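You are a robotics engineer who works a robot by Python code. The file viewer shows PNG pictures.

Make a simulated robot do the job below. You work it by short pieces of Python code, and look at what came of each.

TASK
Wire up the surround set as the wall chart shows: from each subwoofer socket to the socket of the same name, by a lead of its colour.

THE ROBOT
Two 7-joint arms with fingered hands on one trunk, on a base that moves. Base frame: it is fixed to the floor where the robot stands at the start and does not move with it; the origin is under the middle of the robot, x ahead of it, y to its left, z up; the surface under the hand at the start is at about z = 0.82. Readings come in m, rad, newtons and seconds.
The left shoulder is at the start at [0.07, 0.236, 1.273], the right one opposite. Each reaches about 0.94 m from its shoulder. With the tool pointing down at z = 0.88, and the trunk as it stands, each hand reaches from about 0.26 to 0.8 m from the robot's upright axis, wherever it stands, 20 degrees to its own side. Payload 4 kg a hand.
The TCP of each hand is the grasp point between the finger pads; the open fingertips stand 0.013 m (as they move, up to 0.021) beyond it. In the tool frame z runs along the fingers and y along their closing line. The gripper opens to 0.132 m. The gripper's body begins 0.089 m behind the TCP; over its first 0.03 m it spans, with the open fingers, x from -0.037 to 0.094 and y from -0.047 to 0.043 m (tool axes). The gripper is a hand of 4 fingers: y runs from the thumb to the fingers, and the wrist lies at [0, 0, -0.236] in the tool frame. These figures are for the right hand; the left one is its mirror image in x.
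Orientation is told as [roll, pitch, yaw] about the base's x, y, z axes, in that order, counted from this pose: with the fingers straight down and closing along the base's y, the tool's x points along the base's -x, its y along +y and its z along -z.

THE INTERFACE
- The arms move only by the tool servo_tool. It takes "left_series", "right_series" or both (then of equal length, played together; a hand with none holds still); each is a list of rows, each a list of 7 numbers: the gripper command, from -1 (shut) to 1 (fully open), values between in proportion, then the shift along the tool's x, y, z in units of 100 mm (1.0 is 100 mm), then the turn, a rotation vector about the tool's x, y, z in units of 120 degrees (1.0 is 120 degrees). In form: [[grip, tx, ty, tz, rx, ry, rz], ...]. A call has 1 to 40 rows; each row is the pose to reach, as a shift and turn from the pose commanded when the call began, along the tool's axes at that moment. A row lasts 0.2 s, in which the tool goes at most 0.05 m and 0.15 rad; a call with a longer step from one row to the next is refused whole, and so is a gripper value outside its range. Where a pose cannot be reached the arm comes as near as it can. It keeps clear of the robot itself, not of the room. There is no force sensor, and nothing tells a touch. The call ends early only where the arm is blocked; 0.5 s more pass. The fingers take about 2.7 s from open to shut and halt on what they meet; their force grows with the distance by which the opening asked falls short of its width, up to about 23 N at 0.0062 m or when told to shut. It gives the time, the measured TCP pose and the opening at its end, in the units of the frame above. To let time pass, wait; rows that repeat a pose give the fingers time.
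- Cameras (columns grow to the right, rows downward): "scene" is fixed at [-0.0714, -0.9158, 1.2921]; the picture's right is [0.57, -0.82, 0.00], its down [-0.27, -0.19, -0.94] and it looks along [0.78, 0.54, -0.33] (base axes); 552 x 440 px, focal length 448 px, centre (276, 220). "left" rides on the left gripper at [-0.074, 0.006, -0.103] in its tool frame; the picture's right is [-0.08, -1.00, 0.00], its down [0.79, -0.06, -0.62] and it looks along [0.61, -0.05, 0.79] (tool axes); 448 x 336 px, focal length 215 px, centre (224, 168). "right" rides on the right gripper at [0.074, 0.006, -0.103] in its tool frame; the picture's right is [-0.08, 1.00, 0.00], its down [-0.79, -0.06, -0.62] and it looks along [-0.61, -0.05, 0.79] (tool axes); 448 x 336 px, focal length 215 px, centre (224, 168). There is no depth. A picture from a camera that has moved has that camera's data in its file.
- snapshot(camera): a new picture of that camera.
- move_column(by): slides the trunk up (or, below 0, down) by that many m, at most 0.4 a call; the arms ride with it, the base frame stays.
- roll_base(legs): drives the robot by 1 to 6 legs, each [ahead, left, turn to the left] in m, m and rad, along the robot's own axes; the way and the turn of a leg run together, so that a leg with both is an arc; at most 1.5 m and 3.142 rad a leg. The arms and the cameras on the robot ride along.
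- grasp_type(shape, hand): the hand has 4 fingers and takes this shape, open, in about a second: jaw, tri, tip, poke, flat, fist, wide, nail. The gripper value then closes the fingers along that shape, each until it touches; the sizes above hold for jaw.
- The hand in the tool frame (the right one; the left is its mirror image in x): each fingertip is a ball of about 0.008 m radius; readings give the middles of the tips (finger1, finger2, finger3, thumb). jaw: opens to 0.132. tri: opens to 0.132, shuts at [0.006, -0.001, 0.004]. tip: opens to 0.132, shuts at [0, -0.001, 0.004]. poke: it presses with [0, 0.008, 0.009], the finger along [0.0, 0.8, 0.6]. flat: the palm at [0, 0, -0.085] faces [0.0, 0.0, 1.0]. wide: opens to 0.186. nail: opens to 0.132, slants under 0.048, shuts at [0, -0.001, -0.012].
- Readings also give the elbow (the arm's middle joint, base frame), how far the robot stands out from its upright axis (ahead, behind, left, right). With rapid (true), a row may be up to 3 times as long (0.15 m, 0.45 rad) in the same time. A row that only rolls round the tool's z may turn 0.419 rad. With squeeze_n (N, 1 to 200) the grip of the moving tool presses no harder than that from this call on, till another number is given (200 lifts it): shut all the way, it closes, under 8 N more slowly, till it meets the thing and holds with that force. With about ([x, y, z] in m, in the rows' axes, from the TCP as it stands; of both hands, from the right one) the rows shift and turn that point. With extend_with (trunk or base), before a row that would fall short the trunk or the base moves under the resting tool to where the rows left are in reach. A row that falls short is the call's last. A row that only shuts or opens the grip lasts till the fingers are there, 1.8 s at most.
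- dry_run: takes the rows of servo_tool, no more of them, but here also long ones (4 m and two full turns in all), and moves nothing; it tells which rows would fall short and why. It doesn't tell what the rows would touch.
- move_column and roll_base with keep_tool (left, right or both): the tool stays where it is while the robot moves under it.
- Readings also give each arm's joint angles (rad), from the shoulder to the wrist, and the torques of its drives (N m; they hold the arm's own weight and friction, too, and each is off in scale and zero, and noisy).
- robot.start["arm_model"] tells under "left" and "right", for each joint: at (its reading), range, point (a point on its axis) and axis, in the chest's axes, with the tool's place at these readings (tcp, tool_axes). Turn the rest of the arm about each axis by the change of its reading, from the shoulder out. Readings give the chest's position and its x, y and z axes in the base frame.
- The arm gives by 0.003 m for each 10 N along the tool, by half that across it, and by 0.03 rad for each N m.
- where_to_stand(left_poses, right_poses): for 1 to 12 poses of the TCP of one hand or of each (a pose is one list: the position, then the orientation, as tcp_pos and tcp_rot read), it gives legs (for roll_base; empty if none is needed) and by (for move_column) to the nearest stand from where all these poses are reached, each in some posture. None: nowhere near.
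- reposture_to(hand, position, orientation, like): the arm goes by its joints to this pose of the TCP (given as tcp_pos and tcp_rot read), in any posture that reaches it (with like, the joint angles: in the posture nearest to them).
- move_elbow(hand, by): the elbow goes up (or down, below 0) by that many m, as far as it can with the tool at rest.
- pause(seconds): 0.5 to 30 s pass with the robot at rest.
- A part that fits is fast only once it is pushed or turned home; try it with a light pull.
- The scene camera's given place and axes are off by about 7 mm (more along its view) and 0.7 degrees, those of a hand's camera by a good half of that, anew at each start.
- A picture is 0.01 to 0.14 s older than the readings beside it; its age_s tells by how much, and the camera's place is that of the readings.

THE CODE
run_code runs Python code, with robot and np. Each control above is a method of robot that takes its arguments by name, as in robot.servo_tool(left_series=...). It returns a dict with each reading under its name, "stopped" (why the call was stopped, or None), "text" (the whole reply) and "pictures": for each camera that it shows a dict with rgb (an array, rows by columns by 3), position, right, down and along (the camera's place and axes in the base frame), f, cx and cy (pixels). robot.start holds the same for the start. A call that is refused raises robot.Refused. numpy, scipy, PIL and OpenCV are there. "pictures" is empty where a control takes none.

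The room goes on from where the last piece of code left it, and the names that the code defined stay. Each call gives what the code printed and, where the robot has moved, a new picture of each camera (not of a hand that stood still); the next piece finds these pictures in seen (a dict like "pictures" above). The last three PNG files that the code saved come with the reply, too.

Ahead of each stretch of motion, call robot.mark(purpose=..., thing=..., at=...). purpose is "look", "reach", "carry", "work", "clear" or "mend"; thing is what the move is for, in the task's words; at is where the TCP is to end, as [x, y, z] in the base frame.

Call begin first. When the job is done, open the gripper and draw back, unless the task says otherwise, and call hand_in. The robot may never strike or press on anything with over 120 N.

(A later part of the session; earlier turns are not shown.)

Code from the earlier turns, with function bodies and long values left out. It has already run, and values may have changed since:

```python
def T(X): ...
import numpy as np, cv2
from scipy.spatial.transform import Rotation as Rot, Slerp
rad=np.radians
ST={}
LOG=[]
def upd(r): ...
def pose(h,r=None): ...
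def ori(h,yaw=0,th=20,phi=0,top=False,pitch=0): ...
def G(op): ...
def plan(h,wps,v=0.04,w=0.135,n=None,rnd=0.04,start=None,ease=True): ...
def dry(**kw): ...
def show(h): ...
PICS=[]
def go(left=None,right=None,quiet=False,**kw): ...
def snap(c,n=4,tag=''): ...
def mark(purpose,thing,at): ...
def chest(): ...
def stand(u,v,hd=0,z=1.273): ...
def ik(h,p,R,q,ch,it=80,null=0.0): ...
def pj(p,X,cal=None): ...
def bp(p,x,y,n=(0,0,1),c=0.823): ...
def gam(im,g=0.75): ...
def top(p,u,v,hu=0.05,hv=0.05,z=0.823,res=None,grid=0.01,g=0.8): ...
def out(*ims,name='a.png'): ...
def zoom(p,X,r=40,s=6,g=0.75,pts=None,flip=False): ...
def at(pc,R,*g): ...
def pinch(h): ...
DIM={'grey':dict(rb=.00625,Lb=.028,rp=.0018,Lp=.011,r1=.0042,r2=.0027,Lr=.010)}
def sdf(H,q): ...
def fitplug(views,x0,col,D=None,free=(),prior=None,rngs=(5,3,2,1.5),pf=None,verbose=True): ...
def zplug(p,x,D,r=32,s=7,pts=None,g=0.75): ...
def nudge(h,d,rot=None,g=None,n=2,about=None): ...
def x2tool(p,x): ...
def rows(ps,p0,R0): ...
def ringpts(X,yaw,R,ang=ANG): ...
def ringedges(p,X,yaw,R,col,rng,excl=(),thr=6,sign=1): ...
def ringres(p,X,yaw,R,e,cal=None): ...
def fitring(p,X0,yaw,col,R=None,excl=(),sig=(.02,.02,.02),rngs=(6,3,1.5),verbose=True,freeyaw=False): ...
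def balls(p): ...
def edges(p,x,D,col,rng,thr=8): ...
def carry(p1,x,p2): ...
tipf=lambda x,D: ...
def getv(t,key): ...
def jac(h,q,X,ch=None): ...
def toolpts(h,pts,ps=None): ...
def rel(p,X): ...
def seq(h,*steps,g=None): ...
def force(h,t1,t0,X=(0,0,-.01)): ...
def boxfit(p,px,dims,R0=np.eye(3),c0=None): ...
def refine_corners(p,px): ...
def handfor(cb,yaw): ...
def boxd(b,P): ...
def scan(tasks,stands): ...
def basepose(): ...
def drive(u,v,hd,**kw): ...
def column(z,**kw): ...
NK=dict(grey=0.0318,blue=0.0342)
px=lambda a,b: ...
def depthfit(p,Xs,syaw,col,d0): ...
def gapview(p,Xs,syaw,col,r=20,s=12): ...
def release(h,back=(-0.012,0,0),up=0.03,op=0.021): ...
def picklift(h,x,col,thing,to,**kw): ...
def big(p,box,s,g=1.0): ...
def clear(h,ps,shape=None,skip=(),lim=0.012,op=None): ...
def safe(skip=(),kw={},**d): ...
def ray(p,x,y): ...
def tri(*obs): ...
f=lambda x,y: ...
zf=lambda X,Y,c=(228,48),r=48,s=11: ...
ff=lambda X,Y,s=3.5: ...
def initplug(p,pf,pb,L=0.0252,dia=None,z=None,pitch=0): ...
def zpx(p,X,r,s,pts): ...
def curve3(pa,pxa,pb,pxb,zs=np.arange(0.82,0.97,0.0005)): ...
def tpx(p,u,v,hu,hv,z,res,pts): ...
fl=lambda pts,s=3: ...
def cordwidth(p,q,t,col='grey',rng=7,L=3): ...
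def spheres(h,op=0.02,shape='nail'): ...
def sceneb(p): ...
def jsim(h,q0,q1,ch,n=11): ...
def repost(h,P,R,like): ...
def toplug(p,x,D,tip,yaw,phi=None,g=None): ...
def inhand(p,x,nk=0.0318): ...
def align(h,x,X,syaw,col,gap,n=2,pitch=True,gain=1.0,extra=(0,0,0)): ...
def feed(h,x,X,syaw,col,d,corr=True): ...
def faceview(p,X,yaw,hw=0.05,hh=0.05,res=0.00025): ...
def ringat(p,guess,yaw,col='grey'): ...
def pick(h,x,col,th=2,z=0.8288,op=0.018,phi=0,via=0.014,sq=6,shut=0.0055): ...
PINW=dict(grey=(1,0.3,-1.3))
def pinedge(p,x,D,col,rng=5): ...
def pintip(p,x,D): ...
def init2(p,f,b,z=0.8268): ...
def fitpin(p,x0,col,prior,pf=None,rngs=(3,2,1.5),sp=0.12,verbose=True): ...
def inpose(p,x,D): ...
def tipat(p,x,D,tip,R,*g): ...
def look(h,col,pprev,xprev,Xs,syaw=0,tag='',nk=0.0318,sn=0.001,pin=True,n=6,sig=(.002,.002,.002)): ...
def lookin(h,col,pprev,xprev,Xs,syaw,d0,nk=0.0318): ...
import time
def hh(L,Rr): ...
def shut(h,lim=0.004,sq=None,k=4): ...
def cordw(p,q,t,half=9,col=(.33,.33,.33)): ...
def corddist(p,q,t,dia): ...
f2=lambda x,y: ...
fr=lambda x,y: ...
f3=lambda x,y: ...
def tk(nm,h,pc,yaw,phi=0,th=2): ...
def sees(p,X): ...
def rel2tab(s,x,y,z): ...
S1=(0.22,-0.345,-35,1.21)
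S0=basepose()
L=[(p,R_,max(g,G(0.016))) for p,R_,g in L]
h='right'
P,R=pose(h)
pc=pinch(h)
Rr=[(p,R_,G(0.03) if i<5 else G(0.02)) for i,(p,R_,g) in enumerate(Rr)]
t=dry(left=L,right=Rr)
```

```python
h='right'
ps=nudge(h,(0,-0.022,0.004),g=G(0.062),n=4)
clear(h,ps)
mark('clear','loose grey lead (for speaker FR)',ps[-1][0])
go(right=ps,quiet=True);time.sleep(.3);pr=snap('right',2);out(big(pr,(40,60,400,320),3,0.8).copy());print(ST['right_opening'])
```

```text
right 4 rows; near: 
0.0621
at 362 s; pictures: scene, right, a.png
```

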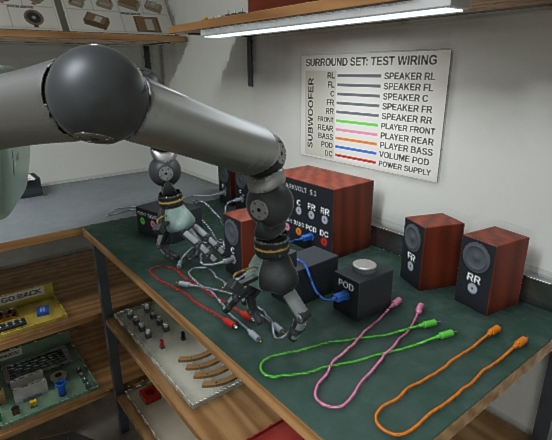

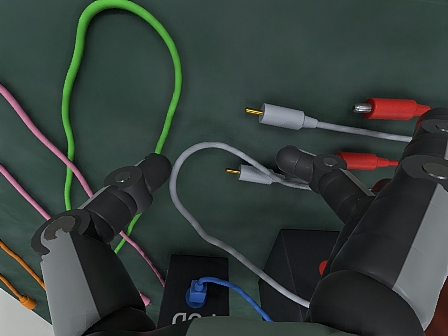

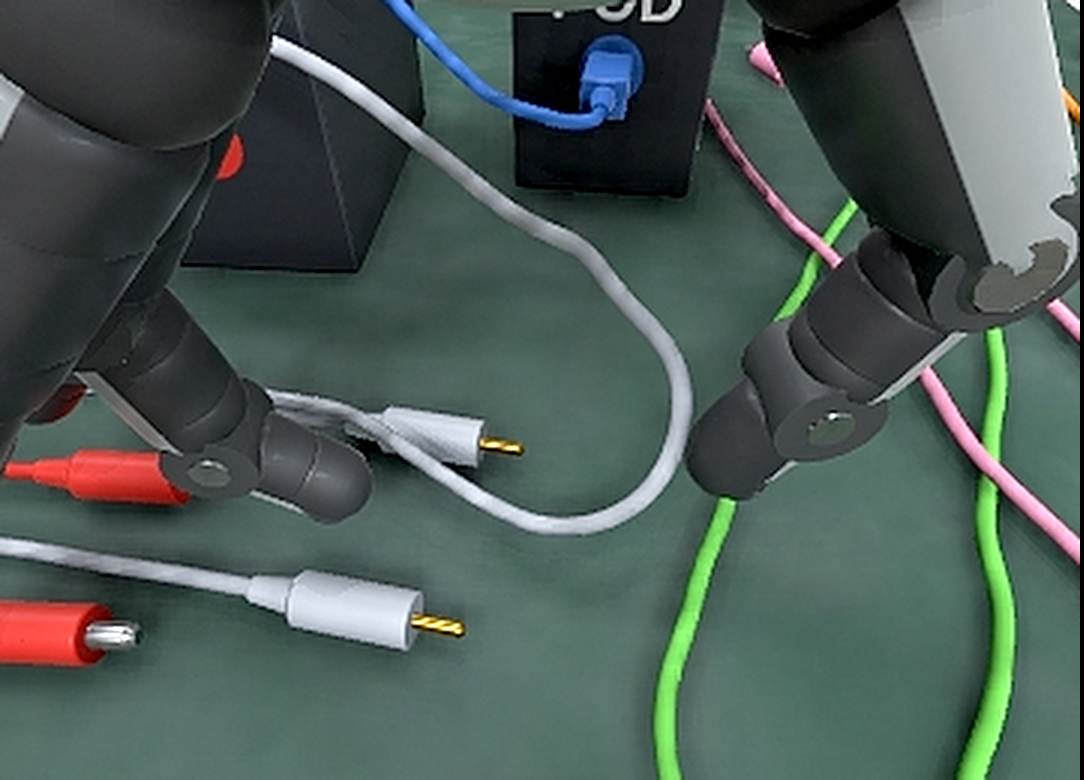

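```python
h='left';P,R=pose(h);pc=pinch(h)
L=plan(h,[at(pc+[0.002,0.0,0.045],ori(h,32,2,4),G(0.018)),(rel2tab(S0,0.57,0.20,1.03),ori(h,S0[2]+35,2,0),G(0.018))],v=0.034,rnd=0.04)
h='right';P,R=pose(h);pc=pinch(h)
Rr=plan(h,[at(pc+[-0.008,-0.006,0.07],R,G(0.062)),(rel2tab(S0,0.45,-0.13,1.08),ori(h,S0[2]+15,2,0),G(0.02))],v=0.034,rnd=0.04)
hh(L,Rr)
mark('clear','loose grey lead and free plug of speaker C lead',Rr[-1][0])
safe(left=L,right=Rr)
time.sleep(.4);pr=snap('right',8);sb=sceneb(snap('scene',8));pl=snap('left',8)
out(big(pr,(0,0,448,336),2.6,0.8).copy());out(zoom(sb,[0.68,-0.12,0.84],r=90,s=5),name='b.png')
```

```text
hands apart 0.164 at row 12 (cam-spare)
left 11 rows; near: 
right 13 rows; near: 
t 365.5 rows 13 err mm [0.7 0.7 0.2] deg [-0.12  0.02  0.32]
left tcp [0.8292 0.1739 1.0302] z [ 0.033  0.008 -0.999] y [ 0.297 -0.955  0.002] open 0.0169 q [ 2.21  0.5  -2.15  1.64 -1.29  0.49  1.68] elbow [0.66 0.42 1.39]
t 365.5 rows 13 err mm [ 0.8 -0.8 -0.5] deg [ 0.02  0.34 -0.16]
right tcp [ 0.6129 -0.1041  1.0795] z [ 0.029 -0.002 -1.   ] y [0.056 0.998 0.   ] open 0.0204 q [ 2.4   0.53 -2.01  2.06 -1.24  0.59  1.21] elbow [ 0.38 -0.3   1.43]
at 366 s; pictures: scene, right, left, a.png, b.png
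```

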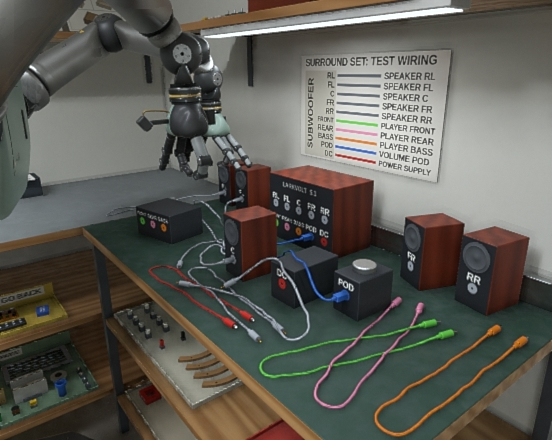

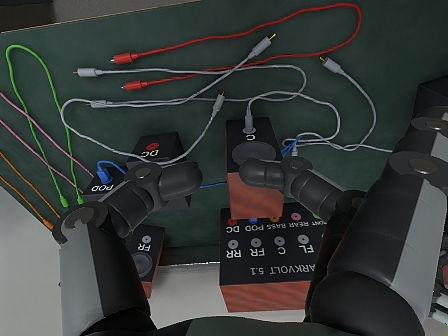

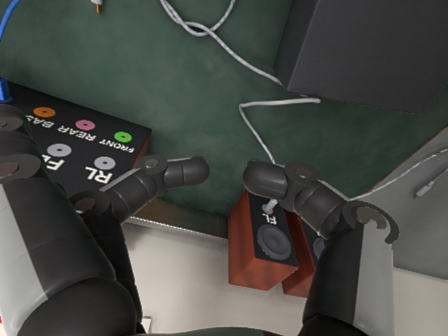

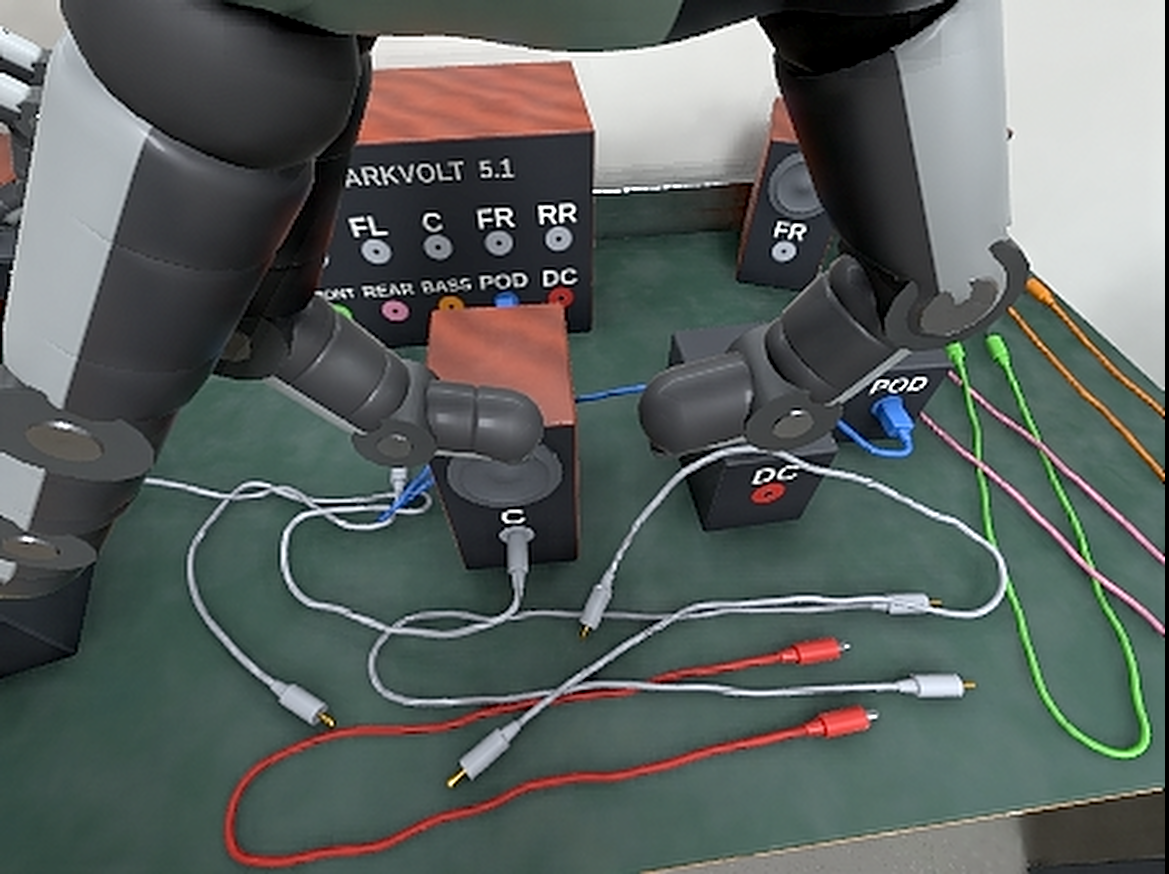

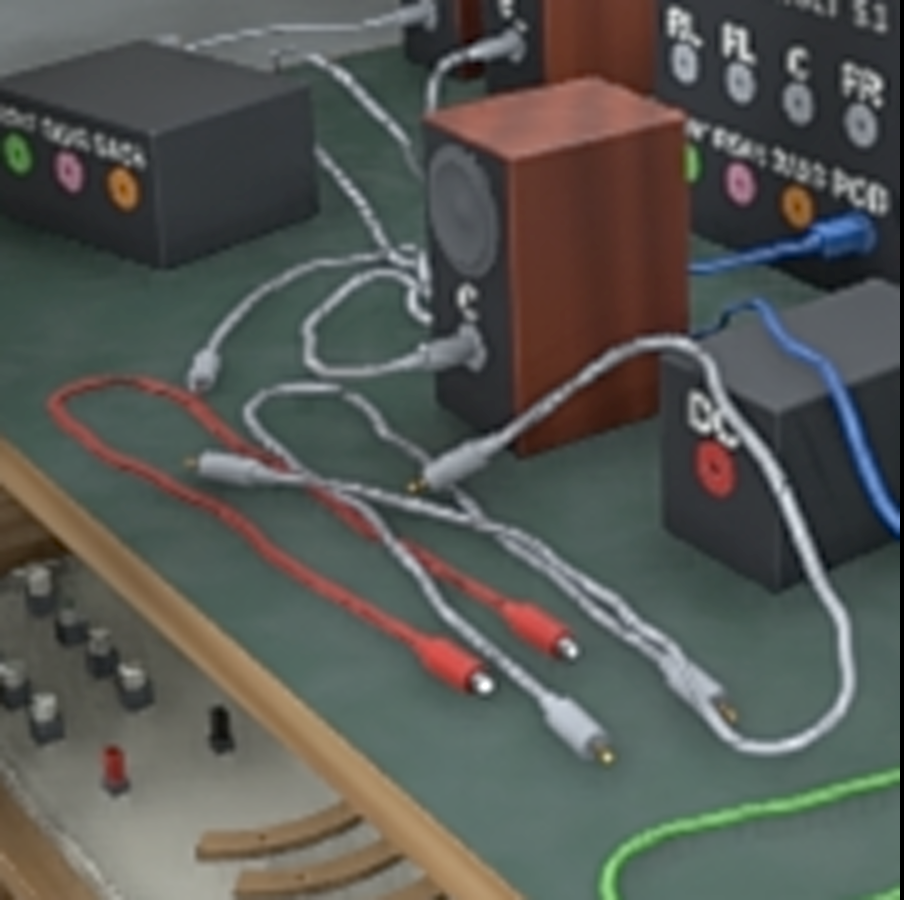

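```python
def drivepath(*wps,**kw):
    u0,v0,h0=basepose();legs=[]
    for u,v,hd in wps:
        dth=rad(hd-h0);d=Rot.from_euler('z',-rad(h0)-dth/2).apply([u-u0,v-v0,0])/np.sinc(dth/2/np.pi);legs.append([float(d[0]),float(d[1]),float(dth)]);u0,v0,h0=u,v,hd
    r=upd(robot.roll_base(legs=legs,**kw));LOG.append(r['text']);print('base',np.round(basepose(),3),r['stopped'],'t',ST['time']);return r
mark('reach','orange lead',(0.81,-0.51,1.03))
drivepath((0.205,-0.10,-27),(0.215,-0.34,-35))
show('left');show('right')
pl=snap('left',12);pr=snap('right',8)
out(big(pl,(0,0,448,336),2.6,0.8).copy());out(big(pr,(0,0,448,336),2,0.8).copy(),name='b.png')
```

```text
base [  0.214  -0.341 -35.254] None t 369.4
left tcp [ 0.7902 -0.5048  1.0299] z [ 0.032 -0.003 -0.999] y [ 0.002 -1.     0.003] open 0.0169 q [ 2.21  0.5  -2.15  1.64 -1.29  0.49  1.68] elbow [ 0.7  -0.22  1.39]
right tcp [ 0.5027 -0.7073  1.0802] z [ 0.028 -0.009 -1.   ] y [0.346 0.938 0.001] open 0.02 q [ 2.4   0.53 -2.01  2.06 -1.24  0.59  1.22] elbow [ 0.22 -0.82  1.43]
at 369 s; pictures: scene, right, left, a.png, b.png
```

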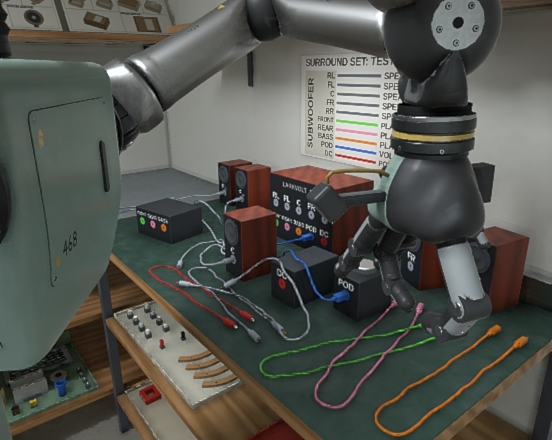

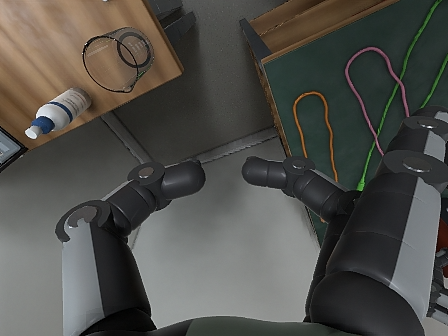

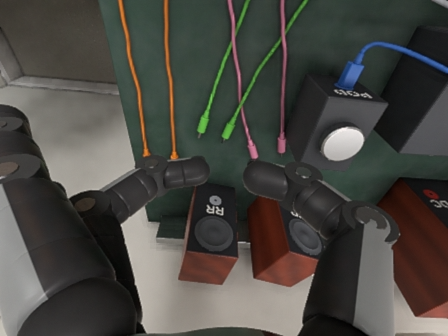

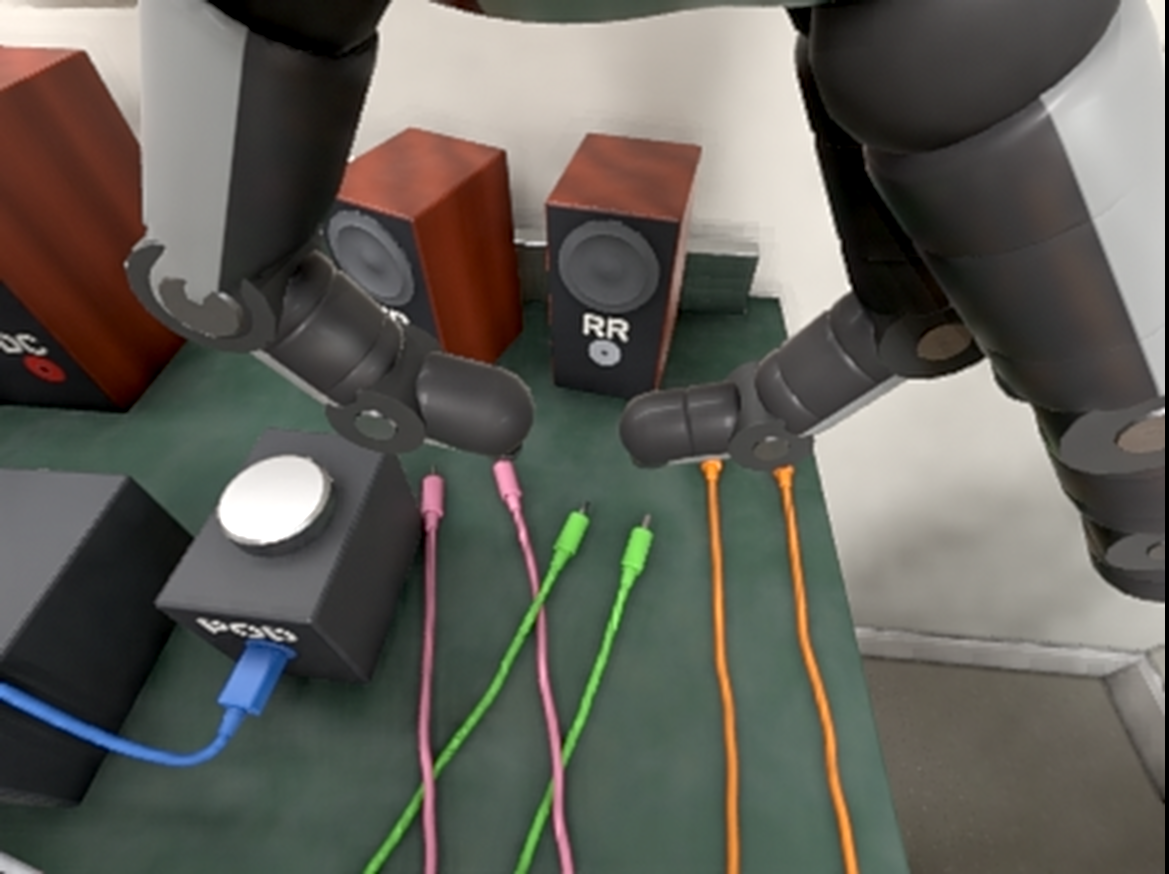

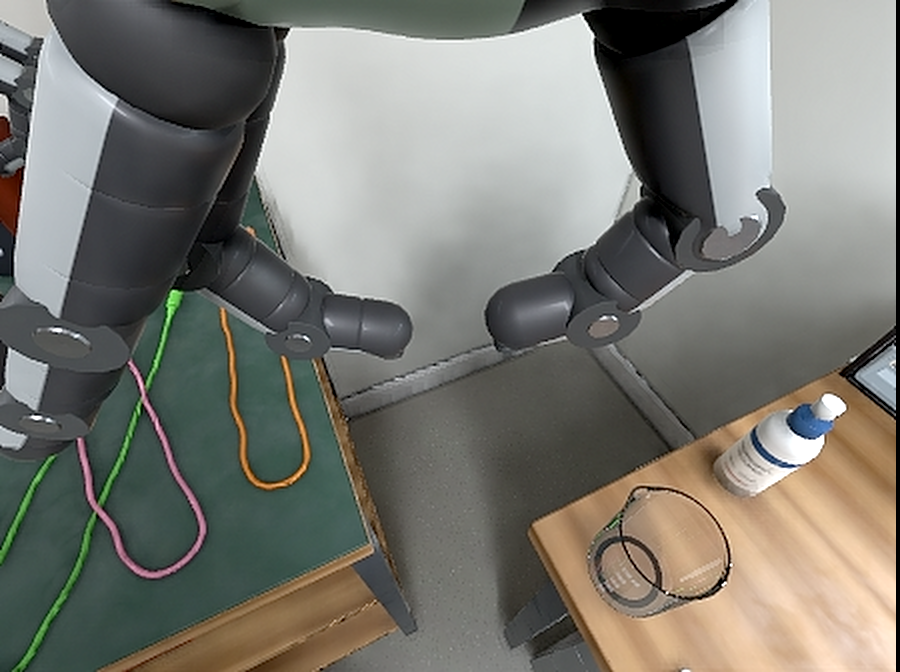

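```python
print('corner',bp(pr,183,70,c=0.80),'beaker base',bp(pr,133,50,c=0.80),'bottle base',bp(pr,78,100,c=0.80))
out(top(pl,0.87,-0.50,0.14,0.18,z=0.8265,res=0.00035,grid=0.02))
plC=pl
```

```text
corner [ 0.5006 -0.7802  0.8   ] beaker base [ 0.4419 -0.8362  0.8   ] bottle base [ 0.465  -0.9813  0.8   ]
at 369 s; pictures: a.png
```

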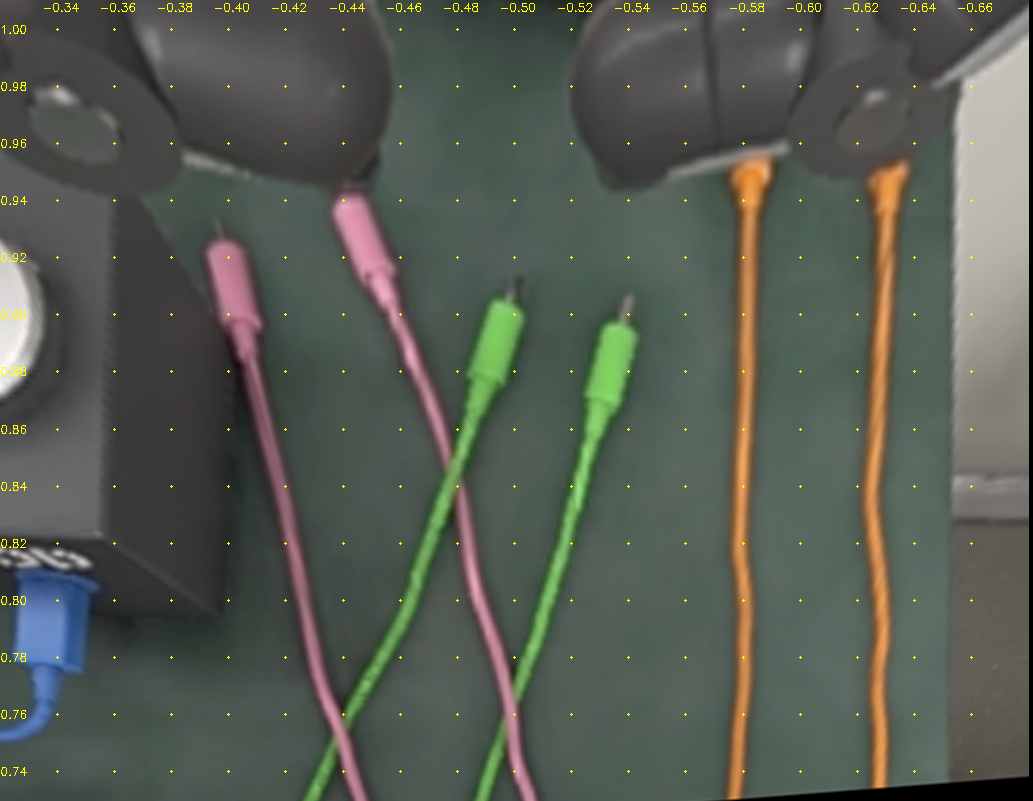

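```python
h='left';Rg=ori(h,-2,2,0);gp=np.array([0.942,-0.582,0.8288])
ps=plan(h,[at(gp+[-0.03,0,0.10],Rg,G(0.018)),at(gp+[-0.008,0,0.04],Rg,G(0.018)),at(gp,Rg,G(0.018))],v=0.03)
clear(h,ps);print(dry(left=ps)[:700])
print(chest()[0]);scan([tk('oL','left',gp,-2),tk('oL5','left',gp,-2,0,5),tk('oLphi','left',gp,-2,5,2)],[(0.214,-0.341,-35.25,z) for z in(1.21,1.15,1.1)]+[(0.225,-0.35,hd,1.21) for hd in(-35,-38,-41)])
```

```text
left 12 rows; near: bench-spare -2mm@11, bench-tip -0mm@11, bench-thumb 8mm@11, bench-finger 8mm@11
left hand would fall short: row 11, 12 (row 11: joint 3 at its end (1 is at the shoulder); short by 0.02 m and 0.0 rad; another posture of the arm reaches the last pose; with extend_with the robot looks for a place from which the rows are in reach)
left fingertips at the last pose, as now bent (base frame): [[0.675, -0.926, 0.828], [0.725, -0.852, 0.826], [0.719, -0.94, 0.829], [0.736, -0.819, 0.829]]
[ 0.2129 -0.3417  1.2126]
                             oL    oL5  oLphi
 0.21 -0.34  -35  1.21     -0.09   0.05   0.19
 0.21 -0.34  -35  1.15     -0.03   0.14   0.27
 0.21 -0.34  -35  1.10     -0.03   0.12   0.24
 0.23 -0.35  -35  1.21      0.09   0.28   0.29
 0.23 -0.35  -38  1.21      0.26   0.19   0.24
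 0.23 -0.35  -41  1.21      0.19   0.19   0.24
at 369 s; pictures: scene
```

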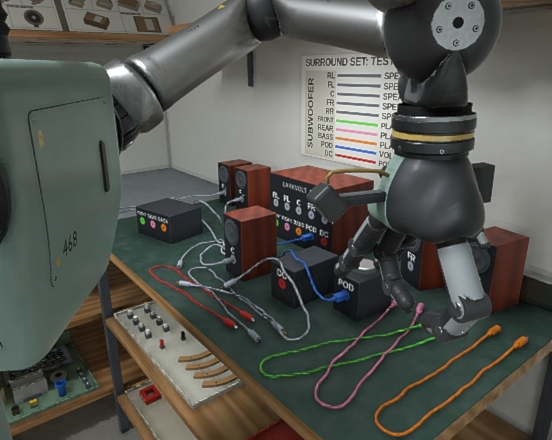

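```python
tasks=[tk('oL-l','left',gp,-2),tk('oR-r','right',(0.940,-0.63,0.829),-4),tk('pR-l','left',(0.907,-0.455,0.829),18),tk('pR-r','right',(0.907,-0.455,0.829),18),tk('gL-l','left',(0.872,-0.488,0.829),-15),tk('gR-r','right',(0.864,-0.529,0.829),-12)]
scan(tasks,[(0.224,v,hd,1.21) for v in(-0.39,-0.43) for hd in(-34,-28,-22,-12,-4,2)])
```

```text
oL-l   oR-r   pR-l   pR-r   gL-l   gR-r
 0.22 -0.39  -34  1.21      0.21  -1.08   0.21  -1.56   0.23  -0.96
 0.22 -0.39  -28  1.21     -0.01  -0.76   0.21  -1.16   0.24  -0.57
 0.22 -0.39  -22  1.21     -0.30  -0.89   0.21  -0.73   0.24  -0.21
 0.22 -0.39  -12  1.21     -0.51  -0.38   0.23  -0.20   0.21   0.22
 0.22 -0.39   -4  1.21     -0.79  -0.02  -0.10   0.11   0.01   0.23
 0.22 -0.39    2  1.21     -1.14   0.24  -0.30   0.22  -0.27   0.24
 0.22 -0.43  -34  1.21      0.20  -1.18   0.20  -1.78   0.22  -1.21
 0.22 -0.43  -28  1.21      0.24  -0.82   0.22  -1.38   0.24  -0.77
 0.22 -0.43  -22  1.21     -0.05  -0.57   0.22  -0.93   0.24  -0.39
 0.22 -0.43  -12  1.21     -0.47  -0.35   0.20  -0.34   0.23   0.10
 0.22 -0.43   -4  1.21     -0.59  -0.03   0.07  -0.04   0.18   0.22
 0.22 -0.43    2  1.21     -0.89   0.25  -0.15   0.25  -0.05   0.24
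at 369 s; pictures: none, as the robot has not moved
```

```python
mark('reach','orange lead, left plug',gp+[-0.012,0,0.03])
drivepath((0.222,-0.395,-34))
ps=plan(h,[at(gp+[-0.06,0.005,0.115],Rg,G(0.018)),at(gp+[-0.006,0,0.036],Rg,G(0.018))],v=0.03)
safe(left=ps)
time.sleep(.4);pl=snap('left',12)
out(big(pl,(80,40,368,260),4,0.8).copy())
```

```text
base [  0.219  -0.39  -33.993] None t 370.9
left 9 rows; near: 
t 373.3 rows 9 err mm [0.4 0.  0.9] deg [-0.05  0.11  0.06]
left tcp [ 0.9367 -0.5845  0.8535] z [ 0.033 -0.002 -0.999] y [-0.034 -0.999  0.001] open 0.0169 q [ 1.7   0.25 -2.22  0.82 -1.16  0.47  1.19] elbow [ 0.72 -0.38  1.24]
at 373 s; pictures: scene, right, left, a.png
```

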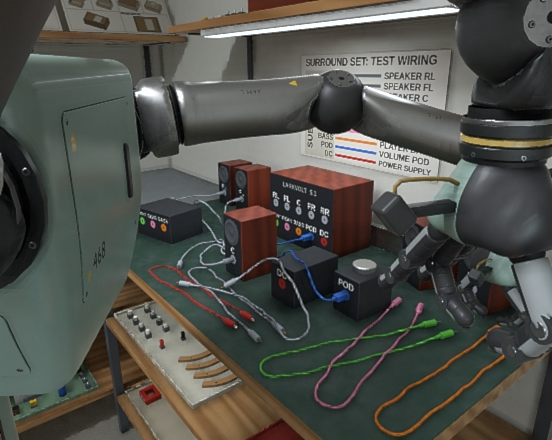

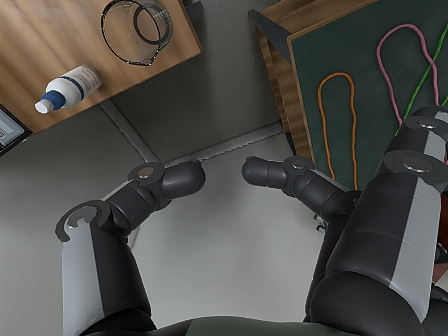

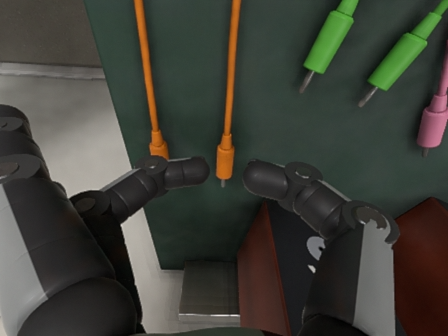

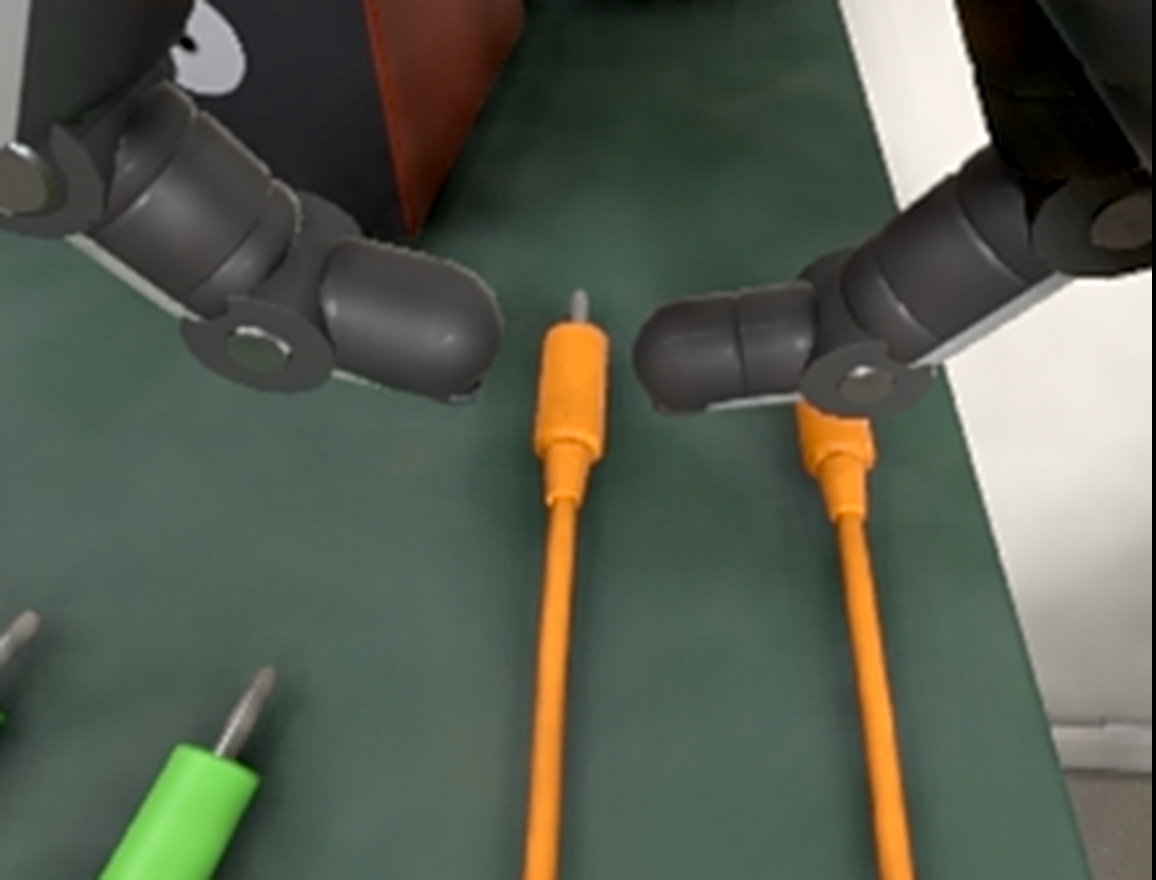

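```python
pl=snap('left',24)
DJ=dict(rb=0.0062,Lb=0.025,rp=0.00175,Lp=0.014,r1=0.0042,r2=0.003,Lr=0.01)
res=[]
for col,f,b in[('green',(316,69),(340,14)),('green',(380,85),(414,38)),('orange',(224,176),(226,147))]:
    x0=init2(pl,f,b,z=0.8265)
    x,Dd=fitplug([pl],x0,col,DJ,free=('rb','Lb','r1','r2') if col=='orange' else ('rb','Lb'),prior=[.02,.02,.0001,.3,.001]);res.append((x,Dd))
out(*[zplug(pl,x,Dd,45,5) for x,Dd in res]);
out(top(pl,0.895,-0.515,0.035,0.035,z=0.8265,res=0.0001,grid=0.01),top(pl,0.955,-0.582,0.035,0.02,z=0.8265,res=0.0001,grid=0.01),name='b.png')
```

```text
plug front [ 0.8916 -0.5363  0.8265] yaw,pitch [-14.7   0. ] sd mm [0.09 0.08 0.1 ] [0.2 0.1] n [166] mad [0.08] {'rb': np.float64(5.95), 'Lb': np.float64(25.17)}
plug front [ 0.899  -0.4971  0.8265] yaw,pitch [-19.   0.] sd mm [0.09 0.1  0.1 ] [0.2 0.1] n [193] mad [0.08] {'rb': np.float64(5.99), 'Lb': np.float64(24.62)}
plug front [ 0.9712 -0.5824  0.8265] yaw,pitch [-0.7 -0. ] sd mm [0.29 0.1  0.1 ] [0.3 0.1] n [87] mad [0.06] {'rb': np.float64(6.01), 'Lb': np.float64(24.76), 'r1': np.float64(4.0), 'r2': np.float64(2.93)}
at 373 s; pictures: a.png, b.png
```

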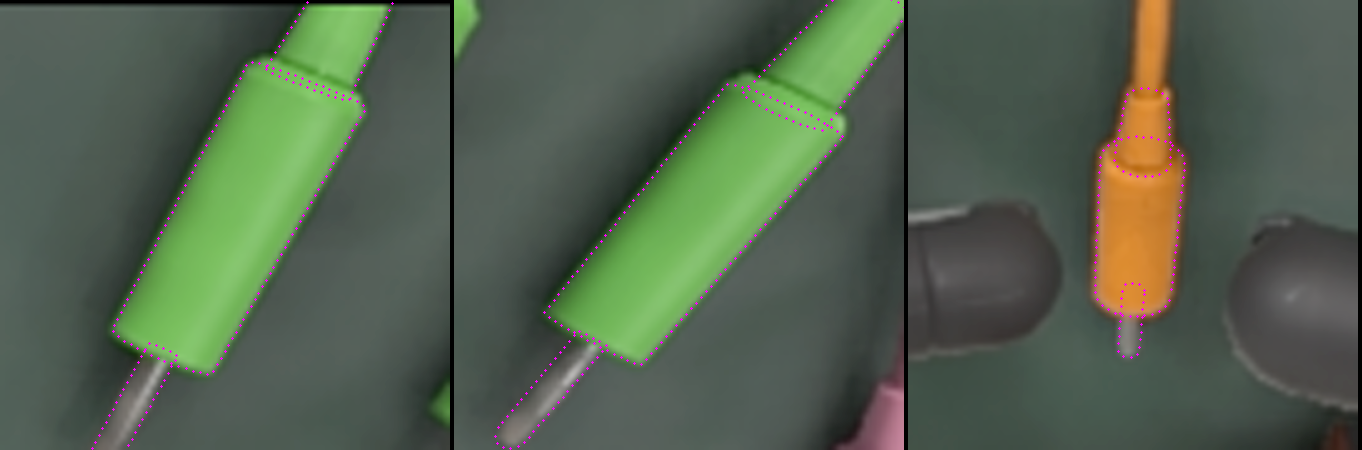

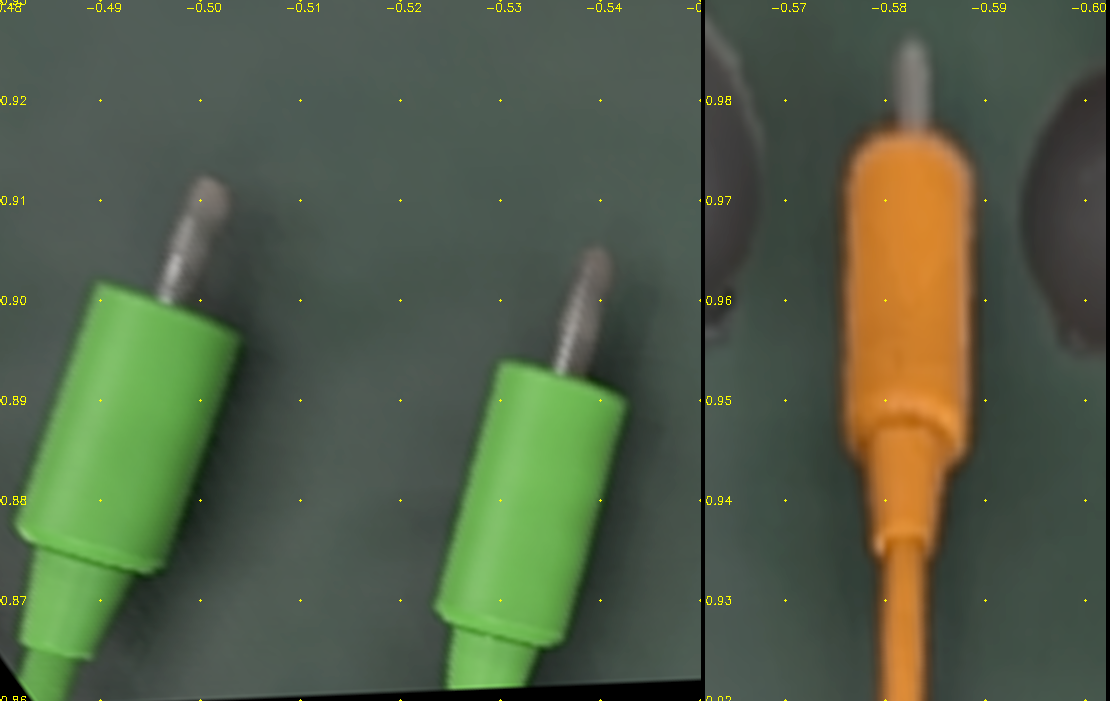

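```python
for c in('orange','green','pink'):
    DIM[c]=dict(rb=0.006,Lb=0.025,rp=0.00175,Lp=0.014,r1=0.004,r2=0.0029,Lr=0.01,Lq=0.014);NK[c]=0.0318;PINW[c]=(0.9,-0.2,0.3)
xo,_=fitplug([pl],res[2][0],'orange',prior=[.02,.02,.0001,.3,.001])
e,t,g=pinedge(pl,xo,DIM['orange'],'orange');print(e,pintip(pl,xo,DIM['orange']),g,(e-pintip(pl,xo,DIM['orange']))@t)
for x,Dd in res[:2]:
    e,t,g=pinedge(pl,x,DIM['green'],'green');print(g,(e-pintip(pl,x,DIM['green']))@t)
import re
for t_ in LOG:
    m=re.search(r'time: ([\d.]+)',t_)
    if m and 195<float(m.group(1))<276:
        print(m.group(1),re.search(r'left_opening: ([\d.]+)',t_).group(1),getv(t_,'left_tcp_pos')[2],getv(t_,'left_tcp_rot').round(2),end=' | ')
print();print([ (p['id'],p['tag'],p['t']) for p in PICS if p['tag'] in('closed','lifted')])
```

```text
plug front [ 0.9713 -0.5824  0.8265] yaw,pitch [-0.7 -0. ] sd mm [0.23 0.1  0.1 ] [0.3 0.1] n [87] mad [0.07] {}
[222.6085 186.7153] [222.5905 186.9659] 19.736992518423683 -0.2512090176957382
10.816875608180009 -0.27760447740464306
19.2755157505674 -0.9018269697269945
195.5 0.0 0.8544 [-0.    0.03 -2.39] | 198.0 0.0 0.8545 [-0.    0.03 -2.39] | 200.0 0.0 0.8625 [ 0.    0.04 -2.25] | 202.7 0.0 0.9537 [-0.    0.03 -2.22] | 204.4 0.0 0.9443 [-0.    0.03 -2.13] | 207.9 0.0 0.8559 [ 0.01  0.04 -2.07] | 211.0 0.0 0.9596 [ 0.    0.35 -2.22] | 215.8 0.0203 0.8449 [ 0.43  0.28 -1.43] | 223.3 0.0203 0.9988 [-0.01 -0.03  2.85] | 230.4 0.0203 1.0583 [0.   0.03 2.41] | 233.9 0.0203 0.8599 [-0.    0.03  1.58] | 237.3 0.0203 0.8602 [-0.    0.04  1.58] | 240.4 0.0021 0.8188 [0.01 0.04 1.61] | 241.4 0.0018 0.8396 [0.   0.04 1.61] | 246.1 0.0003 0.8609 [-0.01  0.03  2.77] | 247.5 0.0003 0.8575 [-0.    0.03  2.78] | 248.4 0.0002 0.8561 [-0.    0.02  2.78] | 249.5 0.0 0.8551 [-0.    0.03  2.78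] | 250.4 0.0 0.8568 [-0.01  0.03  2.87] | 251.5 0.0 0.8564 [-0.    0.04  2.91] | 252.2 0.0 0.8585 [-0.    0.04  2.91] | 253.0 0.0 0.8601 [-0.    0.04  2.91] | 254.3 0.0207 0.8612 [-0.    0.04  2.91] | 256.5 0.0208 0.8535 [0.   0.03 2.27] | 258.4 0.0118 0.8173 [-0.    0.04  2.3 ] | 259.5 0.0001 0.8404 [-0.    0.04  2.3 ] | 260.7 0.0168 0.8405 [-0.    0.04  2.3 ] | 262.5 0.0077 0.818 [-0.    0.03  2.31] | 263.2 0.0053 0.8182 [0.01 0.03 2.31] | 264.4 0.001 0.84 [0.   0.03 2.3 ] | 266.3 0.0 0.8543 [0.21 0.02 2.82] | 267.1 0.0 0.8508 [0.21 0.02 2.82] | 268.4 0.0 0.8547 [0.21 0.01 2.82] | 269.6 0.0 0.8593 [0.21 0.01 2.82] | 270.9 0.0 0.8589 [0.2  0.02 2.83] | 271.7 0.0 0.8604 [0.21 0.03 2.82] | 272.5 0.0 0.8594 [0.21 0.03 2.82] | 273.1 0.0 0.8601 [0.21 0.02 2.82] | 275.3 0.0194 0.8591 [0.21 0.02 2.82] | 
[(49, 'closed', 72.2), (60, 'closed', 95.8), (61, 'lifted', 97.5), (155, 'closed', 240.4), (156, 'lifted', 241.4), (171, 'closed', 258.4), (172, 'lifted', 259.5), (174, 'closed', 262.5), (175, 'closed', 263.2), (176, 'lifted', 264.4), (192, 'closed', 281.1), (193, 'closed', 281.8), (199, 'closed', 288.5), (213, 'closed', 305.2)]
at 373 s; pictures: none, as the robot has not moved
```

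```python
for c in('orange','green','pink'): DIM[c]['Lq']=0.0137
h='left';mark('reach','orange lead, left plug',xo[:3]+[-0.032,0,-0.01])
pOL,xOL=picklift(h,xo,'orange','orange lead',(0.62,-0.55,0.97),via=0.012)
print(inhand(pOL,xOL))
```

```text
left 5 rows; near: bench-spare -2mm@4, bench-tip -0mm@4
closed 0.0013 [[-0.0239, 0.0819, 0.0016], [0.0002, 0.0068, -0.0107], [0.0224, 0.0851, 0.0016], [-0.0004, -0.0118, -0.0133]] [ 0.9378 -0.5838  0.83  ]
plug front [ 0.9705 -0.5836  0.8264] yaw,pitch [-1.  -0.1] sd mm [0.63 0.11 0.43] [0.6 0.6] n [59] mad [0.08] {}
plug front [ 0.97   -0.5802  0.8526] yaw,pitch [-1.1 -1.7] sd mm [0.84 0.12 0.62] [0.6 1.8] n [67] mad [0.09] {}
open 0.0015 in-hand shift mm [-0.1 -0.2 -1.1]
(array([  1.6,  -4.4, -11.5]), array([0.4, 3.9]))
at 378 s; pictures: scene, left, a.png
```

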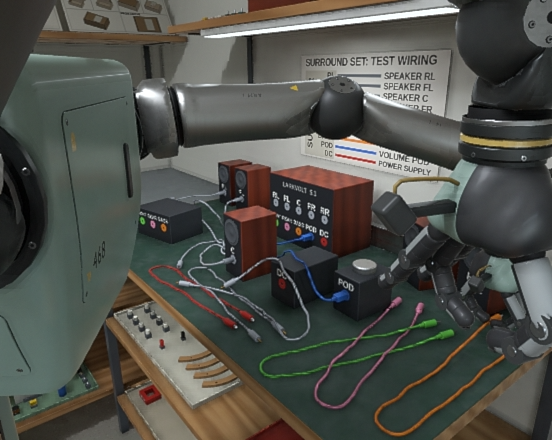

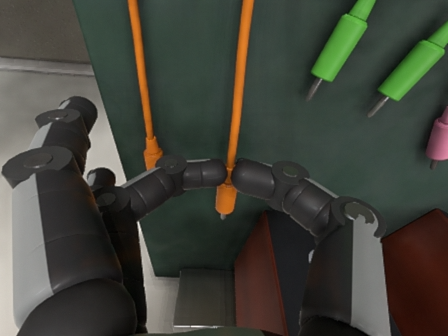

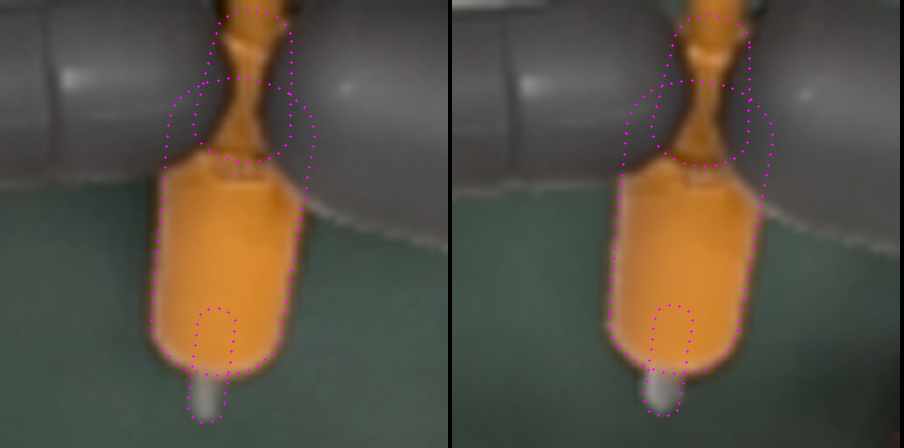

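```python
h='left'
L=plan(h,[at((0.87,-0.555,0.975),ori(h,-4,2,0)),at((0.71,-0.475,1.065),ori(h,-12,2,0))],v=0.034,rnd=0.08)
Rr=plan('right',[at((0.62,-0.755,1.06),ori('right',-8,2,0),G(0.018))],n=len(L))
hh(L,Rr)
mark('carry','orange lead',L[-1][0])
safe(left=L,right=Rr,kw=dict(squeeze_n=12))
mark('reach','orange lead, right plug',(0.93,-0.63,0.85))
drivepath((0.221,-0.385,2),keep_tool='both');show('left');show('right')
pr=snap('right',8);pl=snap('left',4)
out(big(pr,(0,0,448,336),2,0.8).copy(),big(pl,(100,0,348,336),2,0.8).copy())
```

```text
hands apart 0.067 at row 10 (spare-spare)
left 12 rows; near: 
right 12 rows; near: 
t 381.4 rows 12 err mm [ 0.8 -0.4 -0.5] deg [ 0.17 -0.04  0.15]
left tcp [ 0.7107 -0.4779  1.0523] z [ 0.035 -0.004 -0.999] y [-0.205 -0.979 -0.003] open 0.0001 q [ 2.41  0.68 -2.12  2.11 -1.28  0.51  1.71] elbow [ 0.69 -0.19  1.41]
t 381.4 rows 12 err mm [-2.2 -0.9 -0.7] deg [-0.24  0.38 -0.22]
right tcp [ 0.6185 -0.7535  1.0471] z [ 0.028 -0.009 -1.   ] y [ 0.143  0.99  -0.005] open 0.0186 q [ 2.26  0.29 -2.08  1.71 -1.18  0.58  0.93] elbow [ 0.33 -0.84  1.42]
base [ 0.22  -0.389 -2.882] None t 386.4
left tcp [ 0.7114 -0.4825  1.0536] z [ 0.035 -0.004 -0.999] y [-0.208 -0.978 -0.003] open 0.0001 q [ 2.26 -0.04 -1.98  1.57 -1.13  0.65  1.46] elbow [ 0.57 -0.21  1.42]
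right tcp [ 0.6177 -0.7568  1.0463] z [ 0.032 -0.009 -0.999] y [ 0.137  0.991 -0.005] open 0.0186 q [ 2.63  1.07 -2.35  2.2  -1.46  0.44  1.05] elbow [ 0.37 -0.92  1.36]
at 386 s; pictures: scene, right, left, a.png
```

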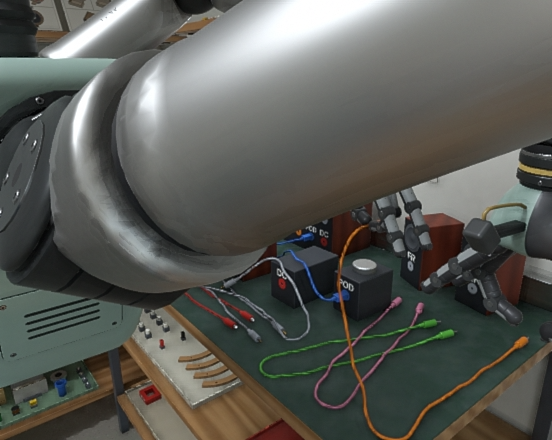

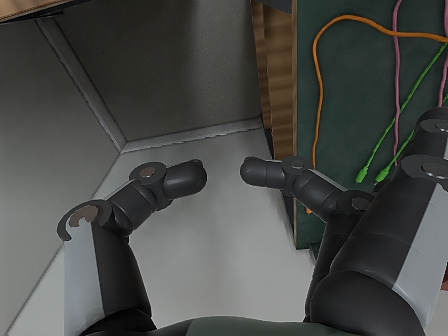

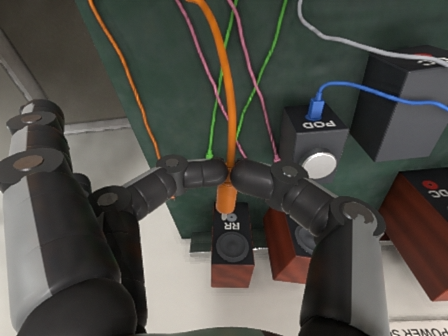

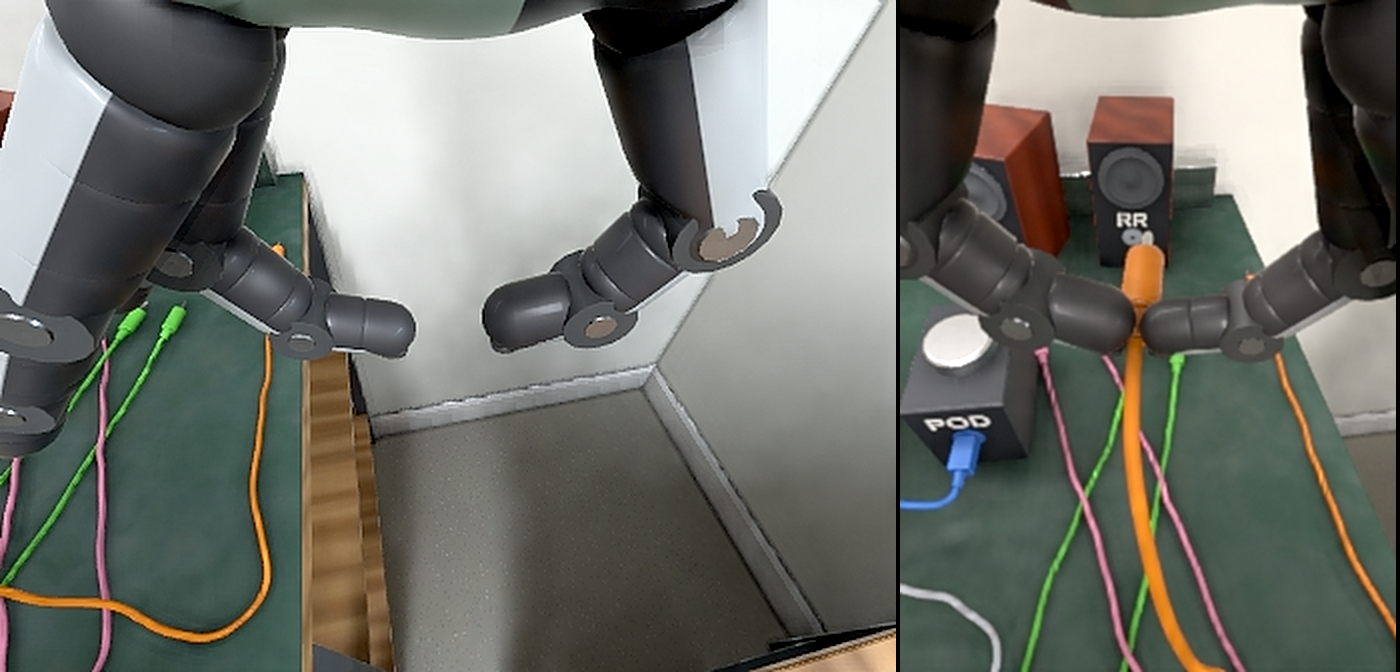

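```python
print(LOG[-1][-600:])
h='right';Rg=ori(h,-5,2,0);gp=np.array([0.9375,-0.630,0.8288])
ps=plan(h,[at(gp+[-0.08,-0.03,0.13],Rg,G(0.018)),at(gp+[-0.006,0,0.036],Rg,G(0.018)),at(gp,Rg,G(0.018))],v=0.036)
clear(h,ps);hh([pose('left')],ps);print(dry(right=ps)[:500])
```

```text
ght_shape: nail
right_fingertips: [[0.0233, 0.1024, -0.0114], [0.0005, 0.0168, -0.0106], [-0.0236, 0.1006, -0.01], [0.0002, -0.0189, -0.0127]]
right_joint angles: [2.634, 1.07, -2.354, 2.196, -1.463, 0.44, 1.052]
right_joint torques: [10.15, -10.68, 7.47, -3.26, 0.11, -0.16, 0.02]
right_elbow: [0.0864, -0.9935, 1.3618]
trunk travel left (down, up): [-0.69, 0.25]
robot x, y, heading: [0.0969, -0.4362, -0.347]
stands out: [0.533, 0.288, 0.298, 0.613]
chest position: [0.0996, -0.4393, 1.2099]
chest axes: [[0.941, -0.3383, -0.0029], [0.3383, 0.941, 0.0018], [0.0021, -0.0027, 1.0]]
cut short: leg 1
right 14 rows; near: bench-spare -2mm@13, bench-tip -0mm@13, bench-thumb 8mm@13, bench-finger 8mm@13
hands apart 0.034 at row 3 (spare-spare)
every row is in reach
right fingertips at the last pose, as now bent (base frame): [[0.731, -0.768, 0.828], [0.72, -0.857, 0.828], [0.773, -0.789, 0.827], [0.707, -0.89, 0.83]]
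at 386 s; pictures: scene
```

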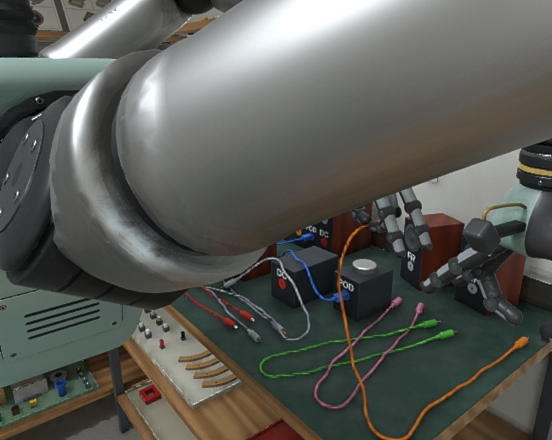

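```python
ps=plan(h,[at((0.78,-0.735,0.985),Rg,G(0.018)),at(gp+[-0.045,-0.012,0.085],Rg,G(0.018)),at(gp+[-0.006,0,0.036],Rg,G(0.018))],v=0.036,rnd=0.06)
hh([pose('left')],ps)
mark('reach','orange lead, right plug',ps[-1][0])
safe(right=ps)
time.sleep(.4);pr=snap('right',16)
out(big(pr,(120,60,328,240),5,0.8).copy())
x0=np.r_[0.970,-0.632,0.8265,rad(-5),0];print(pj(pr,x0[:3]))
```

```text
hands apart 0.057 at row 1 (spare-spare)
right 13 rows; near: 
t 389.9 rows 13 err mm [-0.   1.9  0.4] deg [-0.18 -0.05 -0.12]
right tcp [ 0.9321 -0.6256  0.853 ] z [ 0.036 -0.006 -0.999] y [ 0.089  0.996 -0.003] open 0.0186 q [ 1.68  0.1  -2.33  0.65 -1.12  0.62  0.71] elbow [ 0.62 -0.66  1.22]
[224.4592 177.2786]
at 390 s; pictures: scene, right, a.png
```

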